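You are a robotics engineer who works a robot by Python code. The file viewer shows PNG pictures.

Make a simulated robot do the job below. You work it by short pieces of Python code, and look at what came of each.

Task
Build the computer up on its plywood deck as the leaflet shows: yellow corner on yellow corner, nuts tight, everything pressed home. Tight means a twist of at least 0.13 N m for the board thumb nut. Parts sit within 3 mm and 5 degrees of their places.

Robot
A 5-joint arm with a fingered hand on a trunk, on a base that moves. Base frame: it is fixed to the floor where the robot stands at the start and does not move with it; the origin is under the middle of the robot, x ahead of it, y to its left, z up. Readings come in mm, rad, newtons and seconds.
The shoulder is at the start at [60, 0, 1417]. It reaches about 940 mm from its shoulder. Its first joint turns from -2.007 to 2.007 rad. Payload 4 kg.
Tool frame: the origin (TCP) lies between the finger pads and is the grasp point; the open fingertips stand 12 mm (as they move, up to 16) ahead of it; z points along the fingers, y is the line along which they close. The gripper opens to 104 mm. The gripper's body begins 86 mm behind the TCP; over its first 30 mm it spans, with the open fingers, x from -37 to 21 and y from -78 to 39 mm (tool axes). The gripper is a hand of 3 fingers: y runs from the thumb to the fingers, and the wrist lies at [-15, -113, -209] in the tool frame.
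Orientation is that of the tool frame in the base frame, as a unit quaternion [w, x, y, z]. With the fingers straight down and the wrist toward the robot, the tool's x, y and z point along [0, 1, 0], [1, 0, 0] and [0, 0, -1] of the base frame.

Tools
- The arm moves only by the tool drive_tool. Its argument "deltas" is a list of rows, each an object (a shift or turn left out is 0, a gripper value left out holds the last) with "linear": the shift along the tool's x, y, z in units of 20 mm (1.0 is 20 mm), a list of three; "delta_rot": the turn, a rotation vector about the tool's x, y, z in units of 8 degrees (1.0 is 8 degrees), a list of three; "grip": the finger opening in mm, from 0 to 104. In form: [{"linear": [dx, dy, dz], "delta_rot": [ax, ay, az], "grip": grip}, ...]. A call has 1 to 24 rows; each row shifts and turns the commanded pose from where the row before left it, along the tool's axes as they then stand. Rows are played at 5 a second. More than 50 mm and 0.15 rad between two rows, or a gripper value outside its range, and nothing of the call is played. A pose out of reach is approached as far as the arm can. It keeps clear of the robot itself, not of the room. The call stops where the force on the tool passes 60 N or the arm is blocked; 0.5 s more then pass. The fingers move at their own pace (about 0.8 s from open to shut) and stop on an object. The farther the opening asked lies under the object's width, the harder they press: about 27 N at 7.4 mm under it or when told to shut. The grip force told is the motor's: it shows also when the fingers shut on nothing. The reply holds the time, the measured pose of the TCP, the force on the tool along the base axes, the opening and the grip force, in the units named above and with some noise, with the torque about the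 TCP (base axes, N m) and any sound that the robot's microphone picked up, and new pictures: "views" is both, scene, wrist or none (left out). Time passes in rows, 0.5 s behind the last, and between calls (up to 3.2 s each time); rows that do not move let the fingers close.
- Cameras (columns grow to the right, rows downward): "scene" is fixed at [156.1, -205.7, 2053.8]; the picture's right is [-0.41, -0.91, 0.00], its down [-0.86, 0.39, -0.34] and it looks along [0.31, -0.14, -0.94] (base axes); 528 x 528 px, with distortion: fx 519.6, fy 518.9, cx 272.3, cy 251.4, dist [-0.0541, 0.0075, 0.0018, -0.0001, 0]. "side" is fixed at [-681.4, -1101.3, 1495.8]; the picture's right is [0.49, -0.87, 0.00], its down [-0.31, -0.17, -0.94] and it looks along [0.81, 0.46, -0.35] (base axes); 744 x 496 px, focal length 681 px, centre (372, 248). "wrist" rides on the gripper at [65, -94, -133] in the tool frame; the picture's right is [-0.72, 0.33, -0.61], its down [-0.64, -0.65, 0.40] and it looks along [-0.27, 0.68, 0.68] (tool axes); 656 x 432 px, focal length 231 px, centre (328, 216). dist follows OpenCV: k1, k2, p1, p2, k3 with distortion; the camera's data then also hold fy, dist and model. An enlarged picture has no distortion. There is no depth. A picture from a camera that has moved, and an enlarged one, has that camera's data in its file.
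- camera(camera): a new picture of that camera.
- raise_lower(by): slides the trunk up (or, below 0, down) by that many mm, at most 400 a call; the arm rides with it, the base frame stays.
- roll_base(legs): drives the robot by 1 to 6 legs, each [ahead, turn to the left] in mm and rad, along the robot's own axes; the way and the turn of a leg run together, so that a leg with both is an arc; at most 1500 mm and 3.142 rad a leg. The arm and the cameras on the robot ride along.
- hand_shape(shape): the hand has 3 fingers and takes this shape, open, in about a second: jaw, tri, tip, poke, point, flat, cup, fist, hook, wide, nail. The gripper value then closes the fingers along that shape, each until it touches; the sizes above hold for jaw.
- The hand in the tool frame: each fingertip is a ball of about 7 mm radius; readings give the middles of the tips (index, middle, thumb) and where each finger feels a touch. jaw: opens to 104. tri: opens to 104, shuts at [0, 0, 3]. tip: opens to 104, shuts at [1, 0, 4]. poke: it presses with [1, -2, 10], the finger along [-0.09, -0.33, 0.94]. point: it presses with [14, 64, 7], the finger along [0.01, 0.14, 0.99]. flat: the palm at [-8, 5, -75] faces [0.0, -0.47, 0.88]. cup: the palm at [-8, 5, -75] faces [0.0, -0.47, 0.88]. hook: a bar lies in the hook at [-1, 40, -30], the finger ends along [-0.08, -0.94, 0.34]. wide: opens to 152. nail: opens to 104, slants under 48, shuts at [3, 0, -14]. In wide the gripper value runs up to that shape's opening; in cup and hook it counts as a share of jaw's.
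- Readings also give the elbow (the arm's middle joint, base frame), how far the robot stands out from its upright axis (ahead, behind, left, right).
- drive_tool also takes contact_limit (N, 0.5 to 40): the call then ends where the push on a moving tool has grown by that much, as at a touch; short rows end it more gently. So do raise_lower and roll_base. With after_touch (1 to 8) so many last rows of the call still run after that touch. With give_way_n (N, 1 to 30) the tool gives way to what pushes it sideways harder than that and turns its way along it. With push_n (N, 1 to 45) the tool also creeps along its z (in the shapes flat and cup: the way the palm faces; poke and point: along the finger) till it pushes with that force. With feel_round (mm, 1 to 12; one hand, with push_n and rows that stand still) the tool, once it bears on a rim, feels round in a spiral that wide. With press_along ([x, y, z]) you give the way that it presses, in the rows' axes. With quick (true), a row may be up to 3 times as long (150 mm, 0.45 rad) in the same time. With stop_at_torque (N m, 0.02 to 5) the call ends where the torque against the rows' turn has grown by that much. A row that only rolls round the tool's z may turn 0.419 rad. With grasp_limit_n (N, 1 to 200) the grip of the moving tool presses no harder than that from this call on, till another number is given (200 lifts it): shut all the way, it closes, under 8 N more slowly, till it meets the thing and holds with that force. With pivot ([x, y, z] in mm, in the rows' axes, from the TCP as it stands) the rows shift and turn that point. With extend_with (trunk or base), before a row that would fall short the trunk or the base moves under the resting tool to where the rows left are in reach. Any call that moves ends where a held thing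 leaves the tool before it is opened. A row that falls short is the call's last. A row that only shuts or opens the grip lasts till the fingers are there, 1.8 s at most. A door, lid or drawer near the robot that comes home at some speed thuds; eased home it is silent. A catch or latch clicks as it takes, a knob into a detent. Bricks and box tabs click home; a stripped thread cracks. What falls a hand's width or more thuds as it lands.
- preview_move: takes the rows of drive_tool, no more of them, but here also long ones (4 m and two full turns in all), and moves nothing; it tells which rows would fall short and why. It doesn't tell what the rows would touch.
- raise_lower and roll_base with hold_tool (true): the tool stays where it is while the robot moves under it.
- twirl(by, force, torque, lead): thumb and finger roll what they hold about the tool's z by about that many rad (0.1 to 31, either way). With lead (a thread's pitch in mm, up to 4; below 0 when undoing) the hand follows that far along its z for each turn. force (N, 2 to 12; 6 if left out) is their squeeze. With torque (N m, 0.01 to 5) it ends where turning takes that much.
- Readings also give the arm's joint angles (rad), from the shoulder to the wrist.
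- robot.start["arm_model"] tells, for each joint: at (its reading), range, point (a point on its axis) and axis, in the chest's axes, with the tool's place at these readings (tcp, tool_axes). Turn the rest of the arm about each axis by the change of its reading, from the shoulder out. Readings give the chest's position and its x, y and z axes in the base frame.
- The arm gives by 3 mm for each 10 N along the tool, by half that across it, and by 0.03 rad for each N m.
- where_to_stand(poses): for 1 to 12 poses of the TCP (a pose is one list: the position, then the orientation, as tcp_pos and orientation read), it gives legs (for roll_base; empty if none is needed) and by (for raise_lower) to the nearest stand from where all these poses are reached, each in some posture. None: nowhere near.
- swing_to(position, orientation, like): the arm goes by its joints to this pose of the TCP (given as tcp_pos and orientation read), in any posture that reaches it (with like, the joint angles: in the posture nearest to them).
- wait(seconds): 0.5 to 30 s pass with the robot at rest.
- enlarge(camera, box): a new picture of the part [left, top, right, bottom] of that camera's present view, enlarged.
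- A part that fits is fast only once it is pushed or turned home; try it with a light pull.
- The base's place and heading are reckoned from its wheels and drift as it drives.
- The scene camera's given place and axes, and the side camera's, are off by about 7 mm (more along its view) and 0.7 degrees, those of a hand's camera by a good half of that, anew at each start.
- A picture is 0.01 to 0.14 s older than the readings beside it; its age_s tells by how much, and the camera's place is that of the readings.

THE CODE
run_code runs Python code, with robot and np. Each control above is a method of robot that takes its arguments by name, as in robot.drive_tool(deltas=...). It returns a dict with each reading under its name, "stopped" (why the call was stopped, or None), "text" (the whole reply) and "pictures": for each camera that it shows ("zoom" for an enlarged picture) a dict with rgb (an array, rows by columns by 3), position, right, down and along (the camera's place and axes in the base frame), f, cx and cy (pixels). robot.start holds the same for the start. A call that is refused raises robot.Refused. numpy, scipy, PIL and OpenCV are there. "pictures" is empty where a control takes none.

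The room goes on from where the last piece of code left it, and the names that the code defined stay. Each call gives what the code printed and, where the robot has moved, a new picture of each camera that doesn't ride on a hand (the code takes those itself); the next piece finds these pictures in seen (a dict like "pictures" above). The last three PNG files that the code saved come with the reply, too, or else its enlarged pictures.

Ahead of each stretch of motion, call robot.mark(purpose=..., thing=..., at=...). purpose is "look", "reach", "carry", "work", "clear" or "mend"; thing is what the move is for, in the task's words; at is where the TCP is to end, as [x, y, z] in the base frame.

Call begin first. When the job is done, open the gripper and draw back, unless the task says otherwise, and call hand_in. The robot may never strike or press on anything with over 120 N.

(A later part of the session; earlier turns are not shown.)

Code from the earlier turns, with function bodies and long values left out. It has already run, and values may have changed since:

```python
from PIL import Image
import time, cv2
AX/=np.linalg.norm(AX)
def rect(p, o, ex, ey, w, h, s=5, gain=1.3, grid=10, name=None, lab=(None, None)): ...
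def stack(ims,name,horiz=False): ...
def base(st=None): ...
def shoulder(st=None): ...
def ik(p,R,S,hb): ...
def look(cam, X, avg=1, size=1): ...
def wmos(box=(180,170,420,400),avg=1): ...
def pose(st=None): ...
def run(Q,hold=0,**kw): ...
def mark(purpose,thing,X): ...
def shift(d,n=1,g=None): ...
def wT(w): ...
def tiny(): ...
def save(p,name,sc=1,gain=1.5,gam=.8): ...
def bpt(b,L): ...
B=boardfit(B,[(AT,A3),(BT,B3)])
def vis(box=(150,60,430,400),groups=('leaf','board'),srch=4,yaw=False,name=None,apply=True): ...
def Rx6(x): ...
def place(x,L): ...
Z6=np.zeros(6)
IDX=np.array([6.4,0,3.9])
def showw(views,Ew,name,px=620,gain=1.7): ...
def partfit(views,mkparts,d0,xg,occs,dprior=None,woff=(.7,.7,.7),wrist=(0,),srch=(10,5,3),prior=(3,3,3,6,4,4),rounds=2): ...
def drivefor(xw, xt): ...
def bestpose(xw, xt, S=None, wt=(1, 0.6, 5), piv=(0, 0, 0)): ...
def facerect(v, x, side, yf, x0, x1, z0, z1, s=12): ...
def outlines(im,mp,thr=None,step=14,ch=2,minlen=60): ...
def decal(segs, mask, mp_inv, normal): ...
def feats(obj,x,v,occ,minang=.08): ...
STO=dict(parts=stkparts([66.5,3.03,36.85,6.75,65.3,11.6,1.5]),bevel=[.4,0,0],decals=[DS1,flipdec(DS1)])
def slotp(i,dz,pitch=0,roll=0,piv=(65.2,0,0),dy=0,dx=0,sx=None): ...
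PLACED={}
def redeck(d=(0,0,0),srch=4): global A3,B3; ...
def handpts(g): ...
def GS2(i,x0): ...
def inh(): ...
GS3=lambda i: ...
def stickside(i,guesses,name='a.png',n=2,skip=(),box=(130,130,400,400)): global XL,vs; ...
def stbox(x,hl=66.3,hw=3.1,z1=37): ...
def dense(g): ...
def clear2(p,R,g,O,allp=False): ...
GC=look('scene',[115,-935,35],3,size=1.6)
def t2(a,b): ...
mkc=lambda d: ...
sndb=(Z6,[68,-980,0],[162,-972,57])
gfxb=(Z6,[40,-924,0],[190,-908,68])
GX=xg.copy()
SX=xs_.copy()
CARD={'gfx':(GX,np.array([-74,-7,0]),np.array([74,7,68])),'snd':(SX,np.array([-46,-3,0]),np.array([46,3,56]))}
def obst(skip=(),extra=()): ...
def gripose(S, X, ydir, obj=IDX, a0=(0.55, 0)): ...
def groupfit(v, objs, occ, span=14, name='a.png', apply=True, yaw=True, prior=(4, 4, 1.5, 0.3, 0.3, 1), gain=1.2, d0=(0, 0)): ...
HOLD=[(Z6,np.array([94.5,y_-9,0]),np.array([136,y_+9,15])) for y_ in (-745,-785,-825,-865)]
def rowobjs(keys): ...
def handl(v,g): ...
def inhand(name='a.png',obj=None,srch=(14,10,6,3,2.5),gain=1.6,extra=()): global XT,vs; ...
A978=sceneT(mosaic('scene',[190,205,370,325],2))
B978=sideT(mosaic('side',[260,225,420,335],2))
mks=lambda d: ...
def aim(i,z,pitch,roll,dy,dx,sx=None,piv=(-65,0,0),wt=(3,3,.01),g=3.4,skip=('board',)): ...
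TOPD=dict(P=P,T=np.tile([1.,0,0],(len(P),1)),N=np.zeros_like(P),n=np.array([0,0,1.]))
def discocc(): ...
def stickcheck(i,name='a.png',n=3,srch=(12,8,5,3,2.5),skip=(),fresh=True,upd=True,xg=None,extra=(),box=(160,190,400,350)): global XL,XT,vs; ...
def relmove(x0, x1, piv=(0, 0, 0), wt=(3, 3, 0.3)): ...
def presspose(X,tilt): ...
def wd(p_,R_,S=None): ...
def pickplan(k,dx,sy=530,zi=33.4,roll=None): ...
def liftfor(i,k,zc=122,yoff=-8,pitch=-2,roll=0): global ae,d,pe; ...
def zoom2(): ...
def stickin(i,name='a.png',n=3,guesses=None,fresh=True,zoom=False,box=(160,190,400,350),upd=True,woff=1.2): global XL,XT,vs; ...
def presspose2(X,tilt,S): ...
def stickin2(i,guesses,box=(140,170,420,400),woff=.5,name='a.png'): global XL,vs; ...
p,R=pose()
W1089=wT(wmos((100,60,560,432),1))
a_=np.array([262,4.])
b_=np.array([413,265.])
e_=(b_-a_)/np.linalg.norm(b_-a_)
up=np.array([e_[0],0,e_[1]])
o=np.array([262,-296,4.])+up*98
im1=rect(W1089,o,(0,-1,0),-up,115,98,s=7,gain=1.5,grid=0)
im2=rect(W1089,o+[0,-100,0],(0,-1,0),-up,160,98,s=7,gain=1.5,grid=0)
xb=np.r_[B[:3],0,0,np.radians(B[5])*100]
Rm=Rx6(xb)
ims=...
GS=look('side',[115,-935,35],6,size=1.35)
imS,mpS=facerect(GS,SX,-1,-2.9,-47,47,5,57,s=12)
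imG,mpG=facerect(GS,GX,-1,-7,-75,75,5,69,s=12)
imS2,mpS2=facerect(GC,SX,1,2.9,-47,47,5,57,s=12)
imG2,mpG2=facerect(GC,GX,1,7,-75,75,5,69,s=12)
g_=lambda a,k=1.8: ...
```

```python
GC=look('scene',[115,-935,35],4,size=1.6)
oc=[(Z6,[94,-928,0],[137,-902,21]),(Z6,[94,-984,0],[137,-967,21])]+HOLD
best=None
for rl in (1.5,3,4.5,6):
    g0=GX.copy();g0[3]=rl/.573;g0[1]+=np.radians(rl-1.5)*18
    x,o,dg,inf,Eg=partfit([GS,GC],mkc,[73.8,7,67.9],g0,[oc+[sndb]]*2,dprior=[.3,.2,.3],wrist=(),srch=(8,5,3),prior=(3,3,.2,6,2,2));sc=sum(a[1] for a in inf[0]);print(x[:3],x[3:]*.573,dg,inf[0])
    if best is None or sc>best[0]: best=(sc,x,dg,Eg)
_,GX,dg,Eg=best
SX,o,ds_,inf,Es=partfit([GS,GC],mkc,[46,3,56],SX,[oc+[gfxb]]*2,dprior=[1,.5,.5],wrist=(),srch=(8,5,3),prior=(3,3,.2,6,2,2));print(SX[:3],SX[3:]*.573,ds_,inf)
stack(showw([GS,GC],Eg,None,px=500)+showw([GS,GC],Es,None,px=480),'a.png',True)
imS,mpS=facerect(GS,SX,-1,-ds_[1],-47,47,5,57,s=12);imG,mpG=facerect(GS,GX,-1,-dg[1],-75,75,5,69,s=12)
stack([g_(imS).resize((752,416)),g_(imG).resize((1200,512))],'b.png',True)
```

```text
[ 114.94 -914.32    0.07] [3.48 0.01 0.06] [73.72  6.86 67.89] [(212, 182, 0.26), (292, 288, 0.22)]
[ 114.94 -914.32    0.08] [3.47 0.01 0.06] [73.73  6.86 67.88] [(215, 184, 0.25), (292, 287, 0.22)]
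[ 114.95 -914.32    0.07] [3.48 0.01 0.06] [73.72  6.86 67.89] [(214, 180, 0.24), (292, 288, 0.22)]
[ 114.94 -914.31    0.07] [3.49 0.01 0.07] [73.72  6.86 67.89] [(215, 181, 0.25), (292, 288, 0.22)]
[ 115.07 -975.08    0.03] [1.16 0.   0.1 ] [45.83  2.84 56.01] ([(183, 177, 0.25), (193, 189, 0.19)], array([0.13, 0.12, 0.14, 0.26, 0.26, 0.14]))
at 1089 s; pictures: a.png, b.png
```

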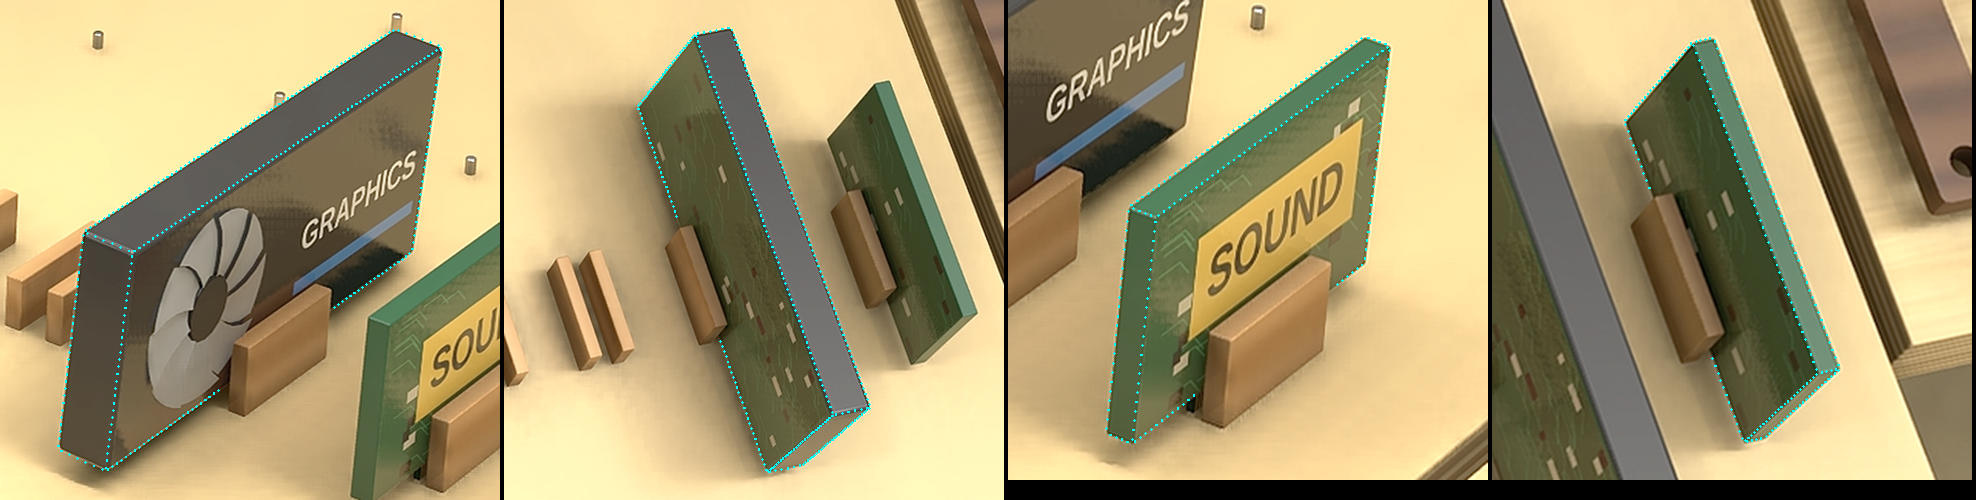

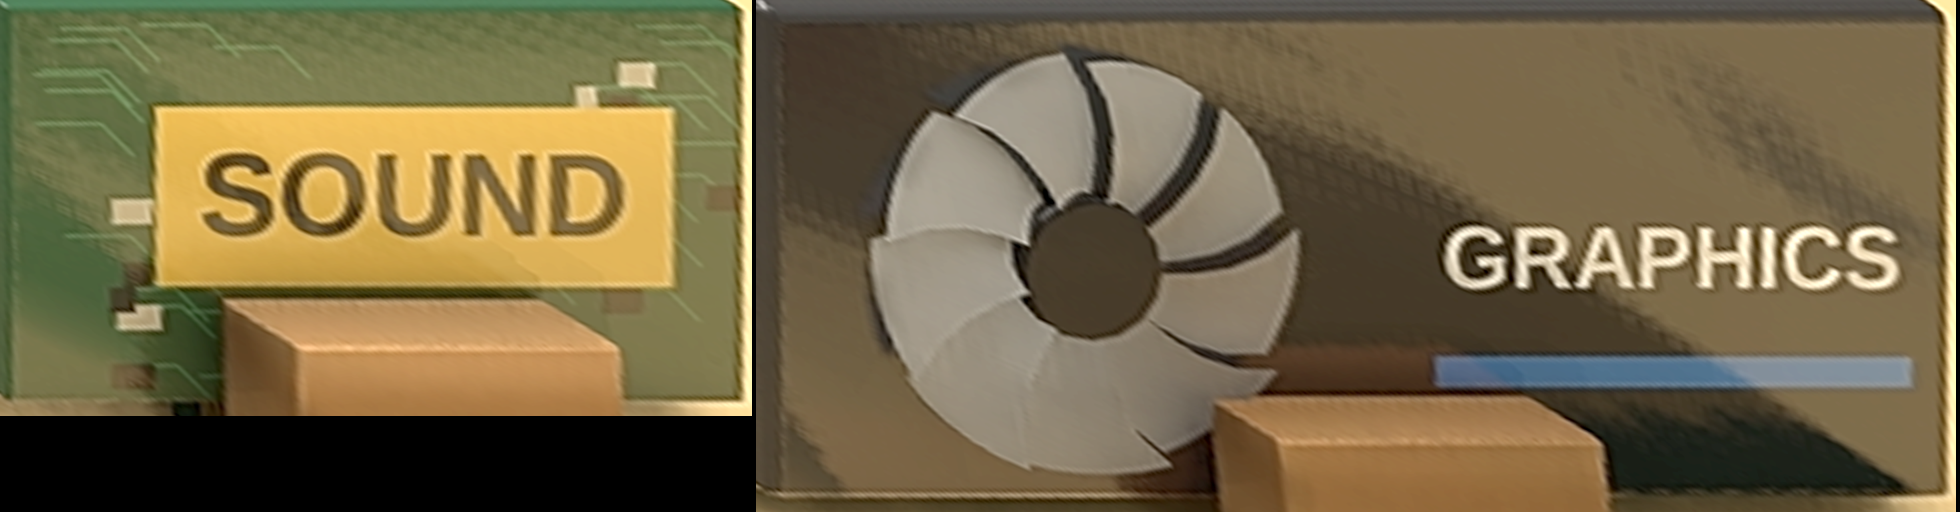

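```python
import time, inspect
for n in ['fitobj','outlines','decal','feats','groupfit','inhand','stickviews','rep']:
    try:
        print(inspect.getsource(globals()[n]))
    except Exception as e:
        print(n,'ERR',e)
tiny()
```

```text
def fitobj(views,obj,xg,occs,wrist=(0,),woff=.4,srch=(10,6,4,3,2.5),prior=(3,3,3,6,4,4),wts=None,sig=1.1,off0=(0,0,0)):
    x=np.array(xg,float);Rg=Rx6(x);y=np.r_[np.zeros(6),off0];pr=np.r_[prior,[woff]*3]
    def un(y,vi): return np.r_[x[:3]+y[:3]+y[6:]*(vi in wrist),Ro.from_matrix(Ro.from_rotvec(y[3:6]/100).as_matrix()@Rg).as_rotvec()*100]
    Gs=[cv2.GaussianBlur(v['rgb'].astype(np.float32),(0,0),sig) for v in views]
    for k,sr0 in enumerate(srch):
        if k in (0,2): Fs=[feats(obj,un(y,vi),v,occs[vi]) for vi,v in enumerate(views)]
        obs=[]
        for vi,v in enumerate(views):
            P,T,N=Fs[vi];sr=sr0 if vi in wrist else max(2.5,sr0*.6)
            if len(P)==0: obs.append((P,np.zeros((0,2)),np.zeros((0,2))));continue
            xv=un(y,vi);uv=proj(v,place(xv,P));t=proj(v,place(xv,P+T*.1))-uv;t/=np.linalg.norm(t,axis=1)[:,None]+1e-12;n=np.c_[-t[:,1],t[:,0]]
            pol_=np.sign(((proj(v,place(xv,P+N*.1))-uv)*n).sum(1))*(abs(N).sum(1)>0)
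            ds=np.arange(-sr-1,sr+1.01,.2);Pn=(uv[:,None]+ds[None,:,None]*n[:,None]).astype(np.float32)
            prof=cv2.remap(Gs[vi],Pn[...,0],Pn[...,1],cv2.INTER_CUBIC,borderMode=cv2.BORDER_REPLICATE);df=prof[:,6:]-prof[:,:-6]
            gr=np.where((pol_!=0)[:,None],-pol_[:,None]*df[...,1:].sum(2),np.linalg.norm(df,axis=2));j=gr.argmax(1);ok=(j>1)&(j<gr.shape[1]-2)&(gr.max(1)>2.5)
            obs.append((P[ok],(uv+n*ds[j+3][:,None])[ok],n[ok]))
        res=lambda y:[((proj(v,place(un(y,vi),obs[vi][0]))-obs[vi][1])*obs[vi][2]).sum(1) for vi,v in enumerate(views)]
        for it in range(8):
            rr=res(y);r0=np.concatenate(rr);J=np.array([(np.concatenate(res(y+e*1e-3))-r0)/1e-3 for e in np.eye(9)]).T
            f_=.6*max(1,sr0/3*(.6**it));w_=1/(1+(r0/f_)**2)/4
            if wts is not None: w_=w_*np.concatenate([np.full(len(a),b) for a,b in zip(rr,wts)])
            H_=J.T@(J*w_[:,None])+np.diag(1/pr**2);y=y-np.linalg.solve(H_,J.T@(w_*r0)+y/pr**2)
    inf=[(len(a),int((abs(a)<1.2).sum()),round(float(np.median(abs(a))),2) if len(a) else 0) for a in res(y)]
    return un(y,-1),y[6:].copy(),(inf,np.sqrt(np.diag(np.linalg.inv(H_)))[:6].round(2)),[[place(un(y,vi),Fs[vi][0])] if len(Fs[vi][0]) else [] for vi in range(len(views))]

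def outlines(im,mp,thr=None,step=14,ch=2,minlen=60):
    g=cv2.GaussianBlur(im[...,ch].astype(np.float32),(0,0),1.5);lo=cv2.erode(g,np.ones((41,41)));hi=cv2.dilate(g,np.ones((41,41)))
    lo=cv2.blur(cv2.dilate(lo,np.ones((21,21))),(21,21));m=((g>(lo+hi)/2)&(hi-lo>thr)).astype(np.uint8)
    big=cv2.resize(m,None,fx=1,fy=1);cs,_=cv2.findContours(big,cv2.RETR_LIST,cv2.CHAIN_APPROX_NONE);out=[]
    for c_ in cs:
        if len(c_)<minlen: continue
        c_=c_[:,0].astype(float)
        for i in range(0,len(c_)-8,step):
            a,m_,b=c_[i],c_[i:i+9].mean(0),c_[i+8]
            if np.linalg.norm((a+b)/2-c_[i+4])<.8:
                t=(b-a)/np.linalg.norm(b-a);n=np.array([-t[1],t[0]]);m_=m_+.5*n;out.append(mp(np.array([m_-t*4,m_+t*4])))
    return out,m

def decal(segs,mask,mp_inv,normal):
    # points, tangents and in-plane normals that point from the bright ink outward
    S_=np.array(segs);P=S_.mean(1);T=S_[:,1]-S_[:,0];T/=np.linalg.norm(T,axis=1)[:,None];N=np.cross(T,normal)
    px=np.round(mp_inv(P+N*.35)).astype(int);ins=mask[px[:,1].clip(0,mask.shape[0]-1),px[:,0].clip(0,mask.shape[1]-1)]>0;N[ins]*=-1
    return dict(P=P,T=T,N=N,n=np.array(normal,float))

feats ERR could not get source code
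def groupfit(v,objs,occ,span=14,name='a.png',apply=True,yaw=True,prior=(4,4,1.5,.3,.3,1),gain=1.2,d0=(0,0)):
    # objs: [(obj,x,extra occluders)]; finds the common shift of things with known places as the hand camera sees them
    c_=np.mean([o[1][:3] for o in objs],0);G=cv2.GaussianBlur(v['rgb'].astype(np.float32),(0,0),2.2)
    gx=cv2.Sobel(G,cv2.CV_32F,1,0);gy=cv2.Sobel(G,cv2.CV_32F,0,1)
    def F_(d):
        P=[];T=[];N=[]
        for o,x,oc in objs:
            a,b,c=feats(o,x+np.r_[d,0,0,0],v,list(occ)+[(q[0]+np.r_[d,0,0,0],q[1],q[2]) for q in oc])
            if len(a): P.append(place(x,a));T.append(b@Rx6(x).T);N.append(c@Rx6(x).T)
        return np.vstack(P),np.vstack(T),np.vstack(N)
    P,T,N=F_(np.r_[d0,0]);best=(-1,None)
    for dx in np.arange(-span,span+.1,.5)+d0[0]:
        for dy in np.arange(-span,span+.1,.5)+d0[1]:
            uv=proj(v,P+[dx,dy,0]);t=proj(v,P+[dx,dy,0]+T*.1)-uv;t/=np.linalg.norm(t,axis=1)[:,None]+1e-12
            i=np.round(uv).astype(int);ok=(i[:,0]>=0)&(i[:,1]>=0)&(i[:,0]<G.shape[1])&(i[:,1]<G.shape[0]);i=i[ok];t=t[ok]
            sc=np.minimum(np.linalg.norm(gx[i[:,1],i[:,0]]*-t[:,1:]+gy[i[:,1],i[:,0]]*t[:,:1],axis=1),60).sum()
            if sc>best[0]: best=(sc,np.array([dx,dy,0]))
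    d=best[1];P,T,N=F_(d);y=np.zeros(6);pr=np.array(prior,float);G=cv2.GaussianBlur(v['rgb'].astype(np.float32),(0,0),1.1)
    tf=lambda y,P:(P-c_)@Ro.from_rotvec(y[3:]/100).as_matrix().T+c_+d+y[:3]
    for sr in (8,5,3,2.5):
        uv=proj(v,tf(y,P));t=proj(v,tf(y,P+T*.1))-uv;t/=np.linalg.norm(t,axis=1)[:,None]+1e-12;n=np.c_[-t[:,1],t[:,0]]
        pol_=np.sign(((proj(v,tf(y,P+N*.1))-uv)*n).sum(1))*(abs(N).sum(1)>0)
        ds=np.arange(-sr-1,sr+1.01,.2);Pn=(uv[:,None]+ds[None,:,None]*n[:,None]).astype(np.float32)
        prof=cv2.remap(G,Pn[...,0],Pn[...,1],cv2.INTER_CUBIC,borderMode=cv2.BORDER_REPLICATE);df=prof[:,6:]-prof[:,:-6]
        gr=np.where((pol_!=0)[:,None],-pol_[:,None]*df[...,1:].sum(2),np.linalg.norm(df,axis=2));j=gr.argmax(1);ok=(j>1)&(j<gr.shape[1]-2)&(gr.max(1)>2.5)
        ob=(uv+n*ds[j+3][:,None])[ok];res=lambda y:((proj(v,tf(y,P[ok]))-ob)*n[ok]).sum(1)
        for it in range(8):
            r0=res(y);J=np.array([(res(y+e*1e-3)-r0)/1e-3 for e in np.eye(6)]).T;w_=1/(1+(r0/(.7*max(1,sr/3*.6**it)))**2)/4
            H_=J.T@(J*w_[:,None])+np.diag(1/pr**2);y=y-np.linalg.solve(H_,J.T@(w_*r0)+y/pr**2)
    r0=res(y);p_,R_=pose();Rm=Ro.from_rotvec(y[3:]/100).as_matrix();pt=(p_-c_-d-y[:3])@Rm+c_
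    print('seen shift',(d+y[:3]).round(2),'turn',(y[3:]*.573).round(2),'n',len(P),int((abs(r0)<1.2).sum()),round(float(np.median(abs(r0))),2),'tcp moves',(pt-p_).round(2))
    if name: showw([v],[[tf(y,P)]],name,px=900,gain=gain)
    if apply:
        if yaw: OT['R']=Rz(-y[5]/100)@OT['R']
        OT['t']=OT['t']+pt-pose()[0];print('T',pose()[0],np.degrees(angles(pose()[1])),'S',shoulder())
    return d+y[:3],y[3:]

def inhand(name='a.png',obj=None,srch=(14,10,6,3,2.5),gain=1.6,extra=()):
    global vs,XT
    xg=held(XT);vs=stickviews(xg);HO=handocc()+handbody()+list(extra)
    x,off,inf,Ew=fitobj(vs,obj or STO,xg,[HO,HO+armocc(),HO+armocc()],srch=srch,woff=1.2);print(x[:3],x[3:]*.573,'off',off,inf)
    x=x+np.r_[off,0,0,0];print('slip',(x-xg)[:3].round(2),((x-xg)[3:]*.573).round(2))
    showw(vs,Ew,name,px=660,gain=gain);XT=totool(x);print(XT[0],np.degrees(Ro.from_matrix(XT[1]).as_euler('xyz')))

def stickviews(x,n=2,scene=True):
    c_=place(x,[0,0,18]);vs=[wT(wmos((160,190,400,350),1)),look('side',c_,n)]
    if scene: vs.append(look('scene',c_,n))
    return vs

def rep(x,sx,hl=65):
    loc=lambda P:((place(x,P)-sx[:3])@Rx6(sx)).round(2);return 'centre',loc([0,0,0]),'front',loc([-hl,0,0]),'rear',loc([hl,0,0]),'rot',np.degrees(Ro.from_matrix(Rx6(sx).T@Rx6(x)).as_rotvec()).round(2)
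at 1089 s; pictures: t.png
```

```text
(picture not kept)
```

```python
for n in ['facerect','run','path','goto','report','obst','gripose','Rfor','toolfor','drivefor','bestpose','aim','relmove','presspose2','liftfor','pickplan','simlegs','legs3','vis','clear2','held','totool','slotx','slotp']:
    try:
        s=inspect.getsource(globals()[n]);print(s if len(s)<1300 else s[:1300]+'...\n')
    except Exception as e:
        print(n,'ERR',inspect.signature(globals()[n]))
tiny()
```

```text
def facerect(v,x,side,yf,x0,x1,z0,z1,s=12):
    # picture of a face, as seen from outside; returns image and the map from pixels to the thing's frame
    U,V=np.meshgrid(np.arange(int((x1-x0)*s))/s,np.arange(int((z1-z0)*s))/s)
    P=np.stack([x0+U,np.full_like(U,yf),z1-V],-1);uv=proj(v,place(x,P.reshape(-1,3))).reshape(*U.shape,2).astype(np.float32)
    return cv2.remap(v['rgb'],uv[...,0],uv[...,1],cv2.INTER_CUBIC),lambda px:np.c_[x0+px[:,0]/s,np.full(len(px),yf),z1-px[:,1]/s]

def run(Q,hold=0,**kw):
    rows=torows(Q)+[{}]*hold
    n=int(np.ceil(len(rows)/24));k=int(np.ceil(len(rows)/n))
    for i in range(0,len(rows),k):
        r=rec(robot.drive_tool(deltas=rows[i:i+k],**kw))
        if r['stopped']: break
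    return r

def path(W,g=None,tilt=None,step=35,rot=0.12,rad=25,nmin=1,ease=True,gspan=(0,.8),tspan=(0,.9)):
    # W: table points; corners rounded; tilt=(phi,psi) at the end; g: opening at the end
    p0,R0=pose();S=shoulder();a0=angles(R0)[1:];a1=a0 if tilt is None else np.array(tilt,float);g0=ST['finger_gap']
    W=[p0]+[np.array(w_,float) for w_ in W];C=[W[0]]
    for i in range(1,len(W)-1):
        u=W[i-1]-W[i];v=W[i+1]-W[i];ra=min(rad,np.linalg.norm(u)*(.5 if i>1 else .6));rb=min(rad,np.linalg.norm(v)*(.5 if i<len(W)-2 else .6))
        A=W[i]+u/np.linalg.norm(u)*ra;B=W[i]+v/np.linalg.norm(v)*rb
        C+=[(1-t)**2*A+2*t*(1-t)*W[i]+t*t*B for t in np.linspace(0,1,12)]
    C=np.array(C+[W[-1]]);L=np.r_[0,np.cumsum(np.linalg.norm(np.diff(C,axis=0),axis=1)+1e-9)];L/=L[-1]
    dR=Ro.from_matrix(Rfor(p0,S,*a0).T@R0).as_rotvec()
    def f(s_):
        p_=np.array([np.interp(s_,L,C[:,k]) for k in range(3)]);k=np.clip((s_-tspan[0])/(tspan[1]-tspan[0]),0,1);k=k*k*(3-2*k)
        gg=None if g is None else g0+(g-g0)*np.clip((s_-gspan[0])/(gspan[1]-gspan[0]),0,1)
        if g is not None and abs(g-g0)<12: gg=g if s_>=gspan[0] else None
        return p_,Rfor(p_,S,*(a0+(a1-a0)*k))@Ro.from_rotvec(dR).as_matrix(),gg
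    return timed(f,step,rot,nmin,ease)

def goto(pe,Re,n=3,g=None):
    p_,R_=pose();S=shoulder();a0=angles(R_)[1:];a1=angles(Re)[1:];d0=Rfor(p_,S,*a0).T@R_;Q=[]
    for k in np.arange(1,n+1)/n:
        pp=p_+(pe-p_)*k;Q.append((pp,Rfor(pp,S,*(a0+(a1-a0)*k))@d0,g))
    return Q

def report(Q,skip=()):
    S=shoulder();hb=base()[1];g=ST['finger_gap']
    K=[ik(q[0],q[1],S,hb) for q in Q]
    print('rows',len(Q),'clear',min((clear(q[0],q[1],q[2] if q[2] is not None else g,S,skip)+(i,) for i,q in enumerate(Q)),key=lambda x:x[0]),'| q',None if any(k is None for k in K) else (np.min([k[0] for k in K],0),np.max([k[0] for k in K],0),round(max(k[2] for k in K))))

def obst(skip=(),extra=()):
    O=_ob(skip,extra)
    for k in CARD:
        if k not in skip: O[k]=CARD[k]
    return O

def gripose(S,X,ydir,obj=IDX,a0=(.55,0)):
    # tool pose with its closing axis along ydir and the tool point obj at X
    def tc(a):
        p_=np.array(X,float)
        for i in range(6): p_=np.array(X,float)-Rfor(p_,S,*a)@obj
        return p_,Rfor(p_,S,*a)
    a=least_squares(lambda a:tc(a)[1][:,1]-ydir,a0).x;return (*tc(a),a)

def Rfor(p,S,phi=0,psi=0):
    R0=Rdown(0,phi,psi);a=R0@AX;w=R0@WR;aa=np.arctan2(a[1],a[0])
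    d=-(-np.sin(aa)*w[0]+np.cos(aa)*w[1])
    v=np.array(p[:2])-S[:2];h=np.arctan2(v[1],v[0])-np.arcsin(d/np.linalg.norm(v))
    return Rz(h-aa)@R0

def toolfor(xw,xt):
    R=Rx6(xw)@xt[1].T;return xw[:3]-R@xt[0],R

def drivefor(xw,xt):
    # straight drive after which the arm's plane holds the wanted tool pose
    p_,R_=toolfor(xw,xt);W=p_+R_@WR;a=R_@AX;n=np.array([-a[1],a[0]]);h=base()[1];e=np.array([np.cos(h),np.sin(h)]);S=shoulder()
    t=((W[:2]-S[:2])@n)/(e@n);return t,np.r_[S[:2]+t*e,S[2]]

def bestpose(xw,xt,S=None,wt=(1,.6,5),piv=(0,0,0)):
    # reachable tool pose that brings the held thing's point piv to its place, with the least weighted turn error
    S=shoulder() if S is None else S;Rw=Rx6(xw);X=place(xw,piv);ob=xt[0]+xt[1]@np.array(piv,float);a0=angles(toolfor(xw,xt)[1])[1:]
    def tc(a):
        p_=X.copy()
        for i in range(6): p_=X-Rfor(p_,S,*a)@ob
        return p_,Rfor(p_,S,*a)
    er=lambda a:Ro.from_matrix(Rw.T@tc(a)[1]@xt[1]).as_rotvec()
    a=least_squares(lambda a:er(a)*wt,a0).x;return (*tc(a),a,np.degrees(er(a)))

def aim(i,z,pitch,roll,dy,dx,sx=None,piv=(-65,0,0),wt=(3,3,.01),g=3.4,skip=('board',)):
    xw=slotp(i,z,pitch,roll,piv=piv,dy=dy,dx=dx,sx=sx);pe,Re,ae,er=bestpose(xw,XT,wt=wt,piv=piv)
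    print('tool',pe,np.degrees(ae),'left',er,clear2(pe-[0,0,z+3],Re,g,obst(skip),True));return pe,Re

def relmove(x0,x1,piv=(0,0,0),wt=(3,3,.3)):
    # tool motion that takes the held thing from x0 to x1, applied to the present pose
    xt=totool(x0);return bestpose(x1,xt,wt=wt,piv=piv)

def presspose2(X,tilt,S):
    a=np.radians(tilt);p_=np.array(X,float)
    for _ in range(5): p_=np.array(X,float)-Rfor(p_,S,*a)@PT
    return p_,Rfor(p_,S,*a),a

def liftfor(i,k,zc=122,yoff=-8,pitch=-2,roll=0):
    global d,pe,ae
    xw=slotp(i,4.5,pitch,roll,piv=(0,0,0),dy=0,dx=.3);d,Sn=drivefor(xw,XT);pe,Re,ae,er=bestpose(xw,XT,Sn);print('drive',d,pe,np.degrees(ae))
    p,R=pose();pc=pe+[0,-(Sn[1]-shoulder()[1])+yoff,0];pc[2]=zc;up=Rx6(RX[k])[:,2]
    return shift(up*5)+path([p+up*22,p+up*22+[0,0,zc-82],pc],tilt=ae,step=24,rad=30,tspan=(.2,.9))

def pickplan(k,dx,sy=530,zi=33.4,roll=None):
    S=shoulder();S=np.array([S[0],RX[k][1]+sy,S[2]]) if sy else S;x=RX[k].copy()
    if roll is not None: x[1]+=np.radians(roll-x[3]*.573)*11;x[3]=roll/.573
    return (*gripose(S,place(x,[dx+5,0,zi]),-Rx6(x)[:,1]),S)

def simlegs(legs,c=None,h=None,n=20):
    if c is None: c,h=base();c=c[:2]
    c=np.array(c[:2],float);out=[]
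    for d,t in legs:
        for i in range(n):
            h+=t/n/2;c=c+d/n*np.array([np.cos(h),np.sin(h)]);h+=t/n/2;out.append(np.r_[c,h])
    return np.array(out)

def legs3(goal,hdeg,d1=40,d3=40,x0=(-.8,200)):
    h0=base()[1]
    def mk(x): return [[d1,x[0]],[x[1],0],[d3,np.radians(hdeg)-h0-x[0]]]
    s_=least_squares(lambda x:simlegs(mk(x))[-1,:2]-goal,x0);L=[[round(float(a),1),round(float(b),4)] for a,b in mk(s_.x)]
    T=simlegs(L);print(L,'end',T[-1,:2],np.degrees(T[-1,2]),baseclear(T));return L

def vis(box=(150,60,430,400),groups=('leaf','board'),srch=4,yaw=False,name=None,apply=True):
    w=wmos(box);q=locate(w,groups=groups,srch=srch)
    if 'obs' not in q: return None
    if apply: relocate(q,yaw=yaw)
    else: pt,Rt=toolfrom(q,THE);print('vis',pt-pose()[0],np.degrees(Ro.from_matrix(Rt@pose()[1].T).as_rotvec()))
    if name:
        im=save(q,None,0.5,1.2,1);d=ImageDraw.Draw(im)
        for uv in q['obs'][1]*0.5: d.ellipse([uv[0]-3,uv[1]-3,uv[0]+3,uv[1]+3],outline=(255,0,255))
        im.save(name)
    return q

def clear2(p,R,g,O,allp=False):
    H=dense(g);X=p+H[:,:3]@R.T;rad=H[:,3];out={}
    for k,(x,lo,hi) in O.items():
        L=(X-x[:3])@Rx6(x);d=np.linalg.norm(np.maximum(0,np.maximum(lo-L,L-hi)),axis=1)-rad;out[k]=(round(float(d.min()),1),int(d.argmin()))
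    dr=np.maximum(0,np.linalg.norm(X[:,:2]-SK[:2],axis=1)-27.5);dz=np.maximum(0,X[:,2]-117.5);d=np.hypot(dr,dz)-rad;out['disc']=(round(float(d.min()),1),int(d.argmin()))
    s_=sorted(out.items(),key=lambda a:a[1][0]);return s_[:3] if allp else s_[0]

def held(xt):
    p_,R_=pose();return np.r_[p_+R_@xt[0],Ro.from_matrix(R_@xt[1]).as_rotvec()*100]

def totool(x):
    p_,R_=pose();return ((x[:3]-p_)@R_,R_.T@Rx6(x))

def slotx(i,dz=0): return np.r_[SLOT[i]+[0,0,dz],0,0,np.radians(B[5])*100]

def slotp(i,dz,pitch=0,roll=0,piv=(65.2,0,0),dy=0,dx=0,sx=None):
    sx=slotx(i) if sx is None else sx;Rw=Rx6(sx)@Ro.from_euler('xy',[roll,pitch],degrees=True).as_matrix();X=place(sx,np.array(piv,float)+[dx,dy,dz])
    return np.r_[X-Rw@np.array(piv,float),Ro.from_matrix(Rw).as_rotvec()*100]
at 1089 s; pictures: t.png
```

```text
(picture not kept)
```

```python
print(STO.keys());print(STO['parts'],STO.get('bevel'))
for d in STO['decals']: print({k:(v.shape if hasattr(v,'shape') and v.size>3 else v) for k,v in d.items()})
print({k:(v[:2] if hasattr(v,'shape') and v.size>3 else v) for k,v in TOPD.items()})
print(CARD);print(ds_,dg);print(SX,GX);print(HOLD if 'HOLD' in globals() else None);print(PLACED)
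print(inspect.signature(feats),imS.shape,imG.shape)
save(np.vstack([cv2.resize(imS,(1100,int(1100*imS.shape[0]/imS.shape[1]))),cv2.resize(imG,(1100,int(1100*imG.shape[0]/imG.shape[1])))]),'a.png')
```

```text
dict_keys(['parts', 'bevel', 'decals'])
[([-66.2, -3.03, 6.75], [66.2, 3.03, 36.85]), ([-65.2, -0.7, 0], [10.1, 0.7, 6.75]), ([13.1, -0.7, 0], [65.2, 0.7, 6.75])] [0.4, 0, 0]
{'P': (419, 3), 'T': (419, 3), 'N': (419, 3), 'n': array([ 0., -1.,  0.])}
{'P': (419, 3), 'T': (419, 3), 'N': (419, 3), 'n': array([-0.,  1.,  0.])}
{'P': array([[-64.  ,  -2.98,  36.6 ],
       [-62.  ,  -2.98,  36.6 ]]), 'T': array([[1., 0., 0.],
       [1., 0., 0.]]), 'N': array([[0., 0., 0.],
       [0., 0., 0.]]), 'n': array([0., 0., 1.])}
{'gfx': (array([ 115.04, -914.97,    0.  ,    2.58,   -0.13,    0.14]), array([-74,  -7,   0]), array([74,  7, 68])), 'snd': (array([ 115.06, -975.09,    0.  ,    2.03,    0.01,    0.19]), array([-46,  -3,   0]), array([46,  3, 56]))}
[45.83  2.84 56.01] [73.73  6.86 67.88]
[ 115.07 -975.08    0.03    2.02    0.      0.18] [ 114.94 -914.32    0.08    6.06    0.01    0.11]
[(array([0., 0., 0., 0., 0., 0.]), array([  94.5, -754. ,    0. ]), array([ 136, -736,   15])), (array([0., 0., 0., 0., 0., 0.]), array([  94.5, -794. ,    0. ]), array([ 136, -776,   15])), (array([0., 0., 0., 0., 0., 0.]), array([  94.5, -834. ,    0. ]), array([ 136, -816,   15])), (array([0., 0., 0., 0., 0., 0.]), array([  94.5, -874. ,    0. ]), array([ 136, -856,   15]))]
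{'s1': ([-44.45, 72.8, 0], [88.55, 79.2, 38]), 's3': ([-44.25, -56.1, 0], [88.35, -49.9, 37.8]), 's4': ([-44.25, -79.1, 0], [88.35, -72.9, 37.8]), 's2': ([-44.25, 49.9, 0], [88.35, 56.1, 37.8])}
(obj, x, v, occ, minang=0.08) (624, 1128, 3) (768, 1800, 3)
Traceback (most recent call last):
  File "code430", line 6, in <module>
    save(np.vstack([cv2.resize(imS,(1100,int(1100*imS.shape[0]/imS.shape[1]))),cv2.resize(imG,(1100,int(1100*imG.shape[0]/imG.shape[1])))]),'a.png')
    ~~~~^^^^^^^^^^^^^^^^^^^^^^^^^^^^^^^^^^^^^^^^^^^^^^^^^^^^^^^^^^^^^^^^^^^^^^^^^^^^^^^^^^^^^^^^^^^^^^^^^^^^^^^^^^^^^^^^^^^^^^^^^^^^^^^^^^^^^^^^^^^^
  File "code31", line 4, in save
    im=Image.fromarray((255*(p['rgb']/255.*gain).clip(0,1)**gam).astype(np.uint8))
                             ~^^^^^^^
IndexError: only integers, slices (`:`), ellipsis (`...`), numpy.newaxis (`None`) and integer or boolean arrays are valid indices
at 1089 s; pictures: none, as the robot has not moved
```

```python
def mkdecal(im,mp,x0,z1,s,ch,thr,keep,step=16):
    segs,m=outlines(im,mp,thr=thr,step=step,ch=ch,minlen=50)
    segs=[q for q in segs if keep(q.mean(0))]
    return decal(segs,m,lambda P:np.c_[(P[:,0]-x0)*s,(z1-P[:,2])*s],(0,-1,0))
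DS=mkdecal(imS,mpS,-47,57,12,1,25,lambda p:-30<p[0]<40 and 19<p[2]<46)
DG=mkdecal(imG,mpG,-75,69,12,2,22,lambda p:6<p[0]<72 and 15<p[2]<62)
def shd(im,D,x0,z1,gain):
    a=(np.clip(im.astype(float)*gain,0,255)).astype(np.uint8).copy()
    for p,n in zip(D['P'],D['N']):
        u=((p[0]-x0)*12,(z1-p[2])*12);cv2.line(a,(int(u[0]),int(u[1])),(int(u[0]+n[0]*8),int(u[1]-n[2]*8)),(255,0,255),2)
    return cv2.resize(a,(1300,int(1300*a.shape[0]/a.shape[1])))
Image.fromarray(np.vstack([shd(imS,DS,-47,57,1.3),shd(imG,DG,-75,69,2.5)])).save('a.png');print(len(DS['P']),len(DG['P']),DS['P'][0],DG['P'][0])
```

```text
532 386 [-29.29  -2.84  24.83] [56.15 -6.86 16.39]
at 1089 s; pictures: a.png
```

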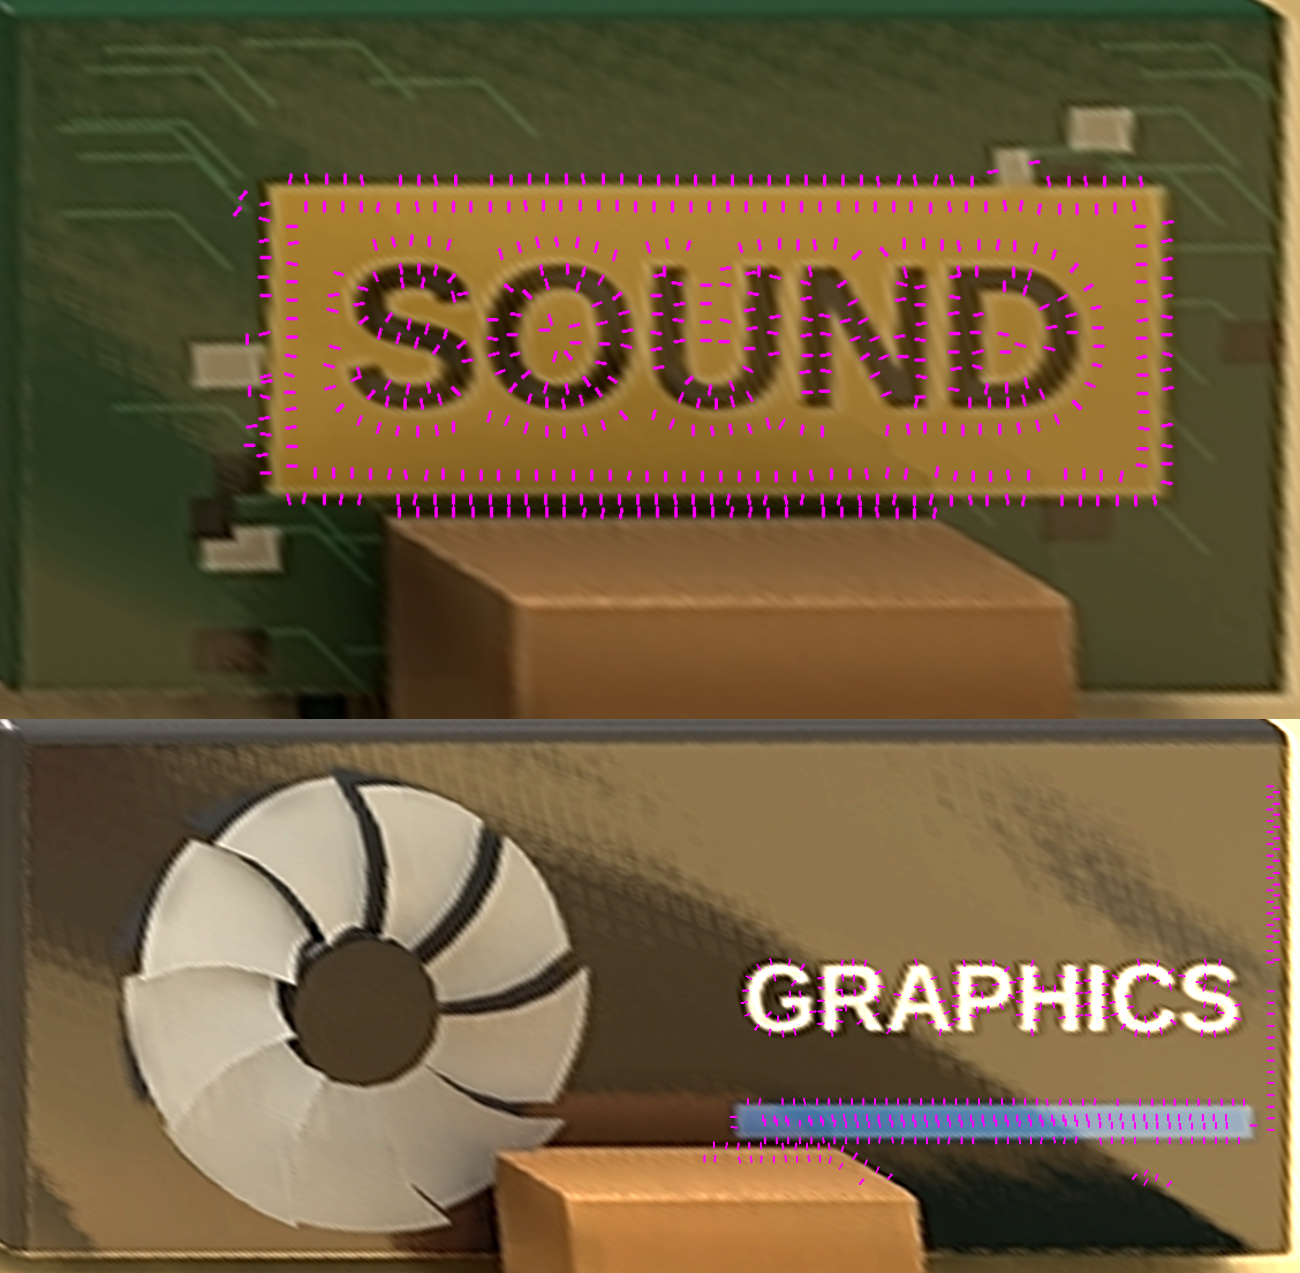

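```python
def segsof(m,mp,step=16,minlen=40):
    cs,_=cv2.findContours(m.astype(np.uint8),cv2.RETR_LIST,cv2.CHAIN_APPROX_NONE);out=[]
    for c_ in cs:
        if len(c_)<minlen: continue
        c_=c_[:,0].astype(float)
        for i in range(0,len(c_)-8,step):
            a,m_,b=c_[i],c_[i:i+9].mean(0),c_[i+8]
            if np.linalg.norm((a+b)/2-c_[i+4])<.8:
                t=(b-a)/np.linalg.norm(b-a);n=np.array([-t[1],t[0]]);m_=m_+.5*n;out.append(mp(np.array([m_-t*4,m_+t*4])))
    return out
def boxmask(shape,x0,z1,xa,xb,za,zb,s=12):
    m=np.zeros(shape,bool);m[int((z1-zb)*s):int((z1-za)*s),int((xa-x0)*s):int((xb-x0)*s)]=True;return m
gS=cv2.GaussianBlur(imS[...,0].astype(np.float32),(0,0),1.5);mS=(gS>86)&boxmask(gS.shape,-47,57,-28.3,38.2,20.4,44.2)
gG=cv2.GaussianBlur(imG[...,2].astype(np.float32),(0,0),1.5);print(gS[200,300],gS[300,340],gS[100,500],np.percentile(gG[330:450,1020:1730],[10,50,90]),gG[560,1100],gG[560,1650],gG[500,1100],gG[500,1650])
mG=((gG>95)&boxmask(gG.shape,-75,69,9,70,30,43))|((gG>52)&boxmask(gG.shape,-75,69,9,71,20,25.5))
DS=decal(segsof(mS,mpS,18),mS,lambda P:np.c_[(P[:,0]+47)*12,(57-P[:,2])*12],(0,-1,0))
DG=decal(segsof(mG,mpG,14),mG,lambda P:np.c_[(P[:,0]+75)*12,(69-P[:,2])*12],(0,-1,0))
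Image.fromarray(np.vstack([shd(imS,DS,-47,57,1.3),shd(imG,DG,-75,69,2.)])).save('a.png');print(len(DS['P']),len(DG['P']))
```

```text
128.10397 117.42872 56.30255 [ 13.41  30.83 102.67] 62.021595 76.999985 13.99993 30.999998
257 258
at 1089 s; pictures: a.png
```

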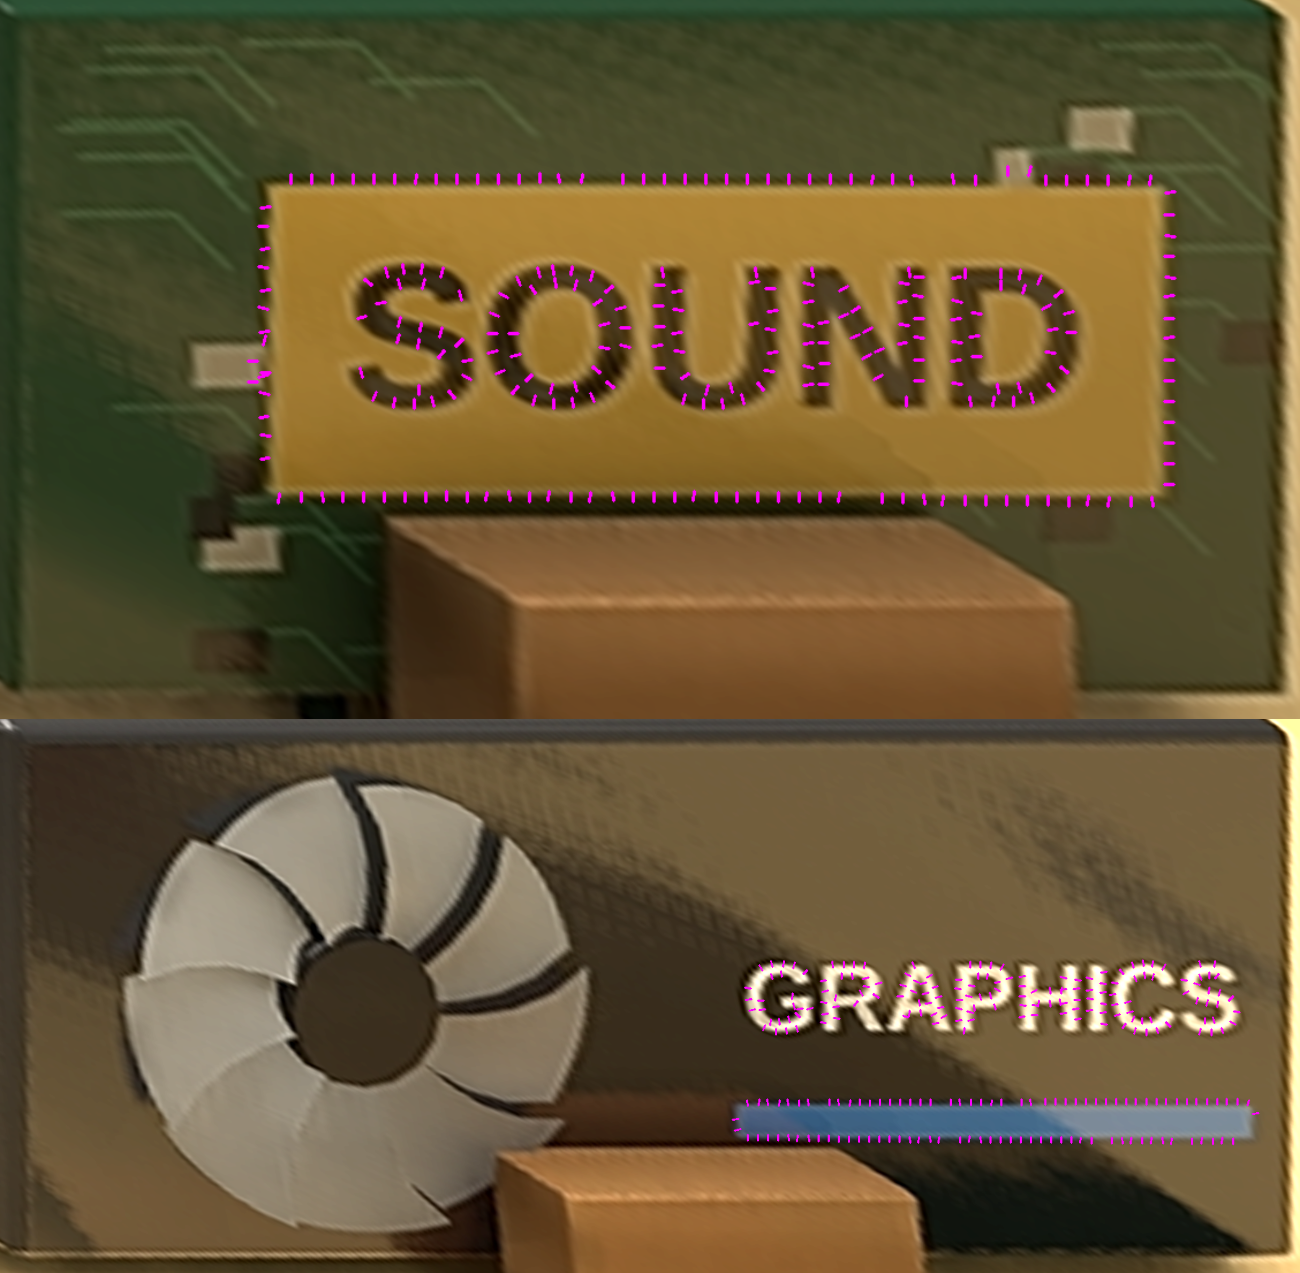

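```python
mG=((gG>72)&boxmask(gG.shape,-75,69,9,70,30,43))|((gG>50)&boxmask(gG.shape,-75,69,9,71,20,25.5))
DG=decal(segsof(mG,mpG,14),mG,lambda P:np.c_[(P[:,0]+75)*12,(69-P[:,2])*12],(0,-1,0))
def topd(hl,ht,z):
    xs=np.arange(-hl+2,hl-1,2.);P=np.array([[x_,s_*(ht-.05),z-.25] for s_ in (-1,1) for x_ in xs]);return dict(P=P,T=np.tile([1.,0,0],(len(P),1)),N=np.zeros((len(P),3)),n=np.array([0,0,1.]))
SNO=dict(parts=[([-45.83,-2.84,6.75],[45.83,2.84,56.01])],bevel=[.4],decals=[DS])
GFO=dict(parts=[([-73.73,-6.86,6.75],[73.73,6.86,67.88])],bevel=[.6],decals=[DG])
CARD['gfx']=(GX.copy(),np.array([-74,-8.5,0]),np.array([74,7,68]));CARD['snd']=(SX.copy(),np.array([-46,-3,0]),np.array([46,3,56]))
def cslot(k,dz=0): return np.r_[bpt(B,[{'snd':-86.75,'gfx':-57.75}[k],0,7])+[0,0,dz],0,0,np.radians(B[5]-90)*100]
print(IDX,base(),shoulder(),cslot('snd'),cslot('gfx'),list(obst().keys()))
def cardplan(x,S,zi,dx=-5,roll=None):
    x=x.copy()
    if roll is not None: x[3]=roll/.573
    return gripose(S,place(x,[dx,0,zi]),Rx6(x)[:,1],IDX,(-.6,0))
for k,x,zi,g in (('snd',SX,32,3.4),('gfx',GX,49,12)):
  for S in ([-295,-1400,441.5],[-250,-1400,441.5],[-240,-1480,441.5]):
    S=np.array(S);p,R,a=cardplan(x,S,zi);xt=((x[:3]-p)@R,R.T@Rx6(x));K=ik(p,R,S,np.radians(-50))
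    tips=np.array([[6,0,4],[-11,0,4],[0,0,3.]]);print(k,S[:2],'tilt',np.degrees(a),'head',np.degrees(np.arctan2(*(R@AX)[1::-1])).round(1),K[0],round(K[2]),'tips',((p+tips@R.T-x[:3])@Rx6(x))[:,[0,2]].round(1).tolist(),clear2(p,R,g+22,obst((k,)),True))
    xw=cslot(k,-3);t,Sn=drivefor(xw,xt);pe,Re,ae,er=bestpose(xw,xt,Sn);ex={} 
    O=obst(('board','snd','gfx'))
    if k=='gfx': O['snd']=(cslot('snd',-6.1),np.array([-46,-3,0]),np.array([46,3,56]))
    K=ik(pe,Re,Sn,base()[1]);print('    place S',Sn[:2],np.degrees(ae),K[0],round(K[2]),clear2(pe,Re,g+5,O,True))
tiny()
```

```text
[6.4 0.  3.9] (array([-324.57, -448.89,  441.51]), np.float64(-1.5753432661059934)) [-324.89 -508.66  441.51] [  49.59 -459.69   42.6     0.      0.   -159.84] [  78.58 -460.49   42.6     0.      0.   -159.84] ['hs', 's1', 's3', 's4', 's2', 'psu', 'bay', 'io', 'conn', 'gfx', 'snd', 'ssd', 'board', 'deck', 'table']
snd [ -295. -1400.] tilt [-43.48  -1.16] head 48.2 [-1.71  1.15  1.85 -0.83 -0.99] 478 tips [[-4.6, 32.2], [7.7, 43.9], [-1.0, 37.1]] [('gfx', (-4.9, 11)), ('table', (25.0, 0)), ('psu', (226.3, 11))]
    place S [-322.88  -66.97] [-43.48  -0.  ] [-0.81  1.    2.08 -0.89 -1.01] 417 [('s2', (23.2, 4)), ('hs', (31.4, 11)), ('disc', (32.8, 11))]
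snd [ -250. -1400.] tilt [-38.14  -1.16] head 51.3 [-1.77  1.11  1.93 -0.81 -0.9 ] 456 tips [[-4.6, 32.2], [8.7, 42.7], [-0.5, 36.7]] [('gfx', (-4.7, 11)), ('table', (25.0, 0)), ('psu', (226.2, 11))]
    place S [-323.07 -109.34] [-38.14  -0.  ] [-0.86  0.96  2.15 -0.86 -0.92] 396 [('s2', (26.2, 4)), ('hs', (31.5, 11)), ('disc', (32.3, 11))]
snd [ -240. -1480.] tilt [-31.14  -1.16] head 56.2 [-1.85  1.14  1.7  -0.53 -0.77] 514 tips [[-4.6, 32.1], [9.9, 40.9], [0.0, 36.1]] [('gfx', (-4.6, 11)), ('table', (25.0, 0)), ('psu', (226.1, 11))]
    place S [-323.35 -169.08] [-31.14  -0.  ] [-0.95  0.91  2.24 -0.83 -0.79] 369 [('s2', (30.3, 4)), ('hs', (31.5, 11)), ('disc', (31.9, 11))]
gfx [ -295. -1400.] tilt [-39.64  -3.47] head 51.5 [-1.77  1.14  1.72 -0.67 -0.89] 509 tips [[-4.6, 49.2], [8.5, 60.0], [-0.6, 53.8]] [('snd', (15.9, 16)), ('table', (43.0, 0)), ('psu', (168.1, 11))]
    place S [-322.9   -72.09] [-39.64  -0.  ] [-0.85  0.94  2.03 -0.75 -0.94] 429 [('snd', (1.0, 41)), ('disc', (3.7, 11)), ('hs', (11.6, 10))]
gfx [ -250. -1400.] tilt [-35.    -3.47] head 54.5 [-1.82  1.09  1.81 -0.66 -0.81] 489 tips [[-4.6, 49.1], [9.3, 58.9], [-0.3, 53.4]] [('snd', (16.1, 16)), ('table', (43.0, 0)), ('psu', (168.1, 11))]
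    place S [-323.09 -113.14] [-35.  -0.] [-0.9   0.9   2.1  -0.72 -0.86] 409 [('snd', (1.0, 41)), ('disc', (3.4, 11)), ('hs', (11.5, 10))]
gfx [ -240. -1480.] tilt [-29.24  -3.47] head 58.8 [-1.9   1.16  1.54 -0.41 -0.71] 550 tips [[-4.6, 49.1], [10.2, 57.4], [0.1, 52.9]] [('snd', (16.4, 16)), ('table', (43.0, 0)), ('psu', (168.1, 11))]
    place S [-323.34 -166.82] [-29.24  -0.  ] [-0.97  0.86  2.18 -0.7  -0.75] 386 [('snd', (0.9, 41)), ('disc', (3.0, 11)), ('hs', (11.2, 10))]
at 1089 s; pictures: t.png
```

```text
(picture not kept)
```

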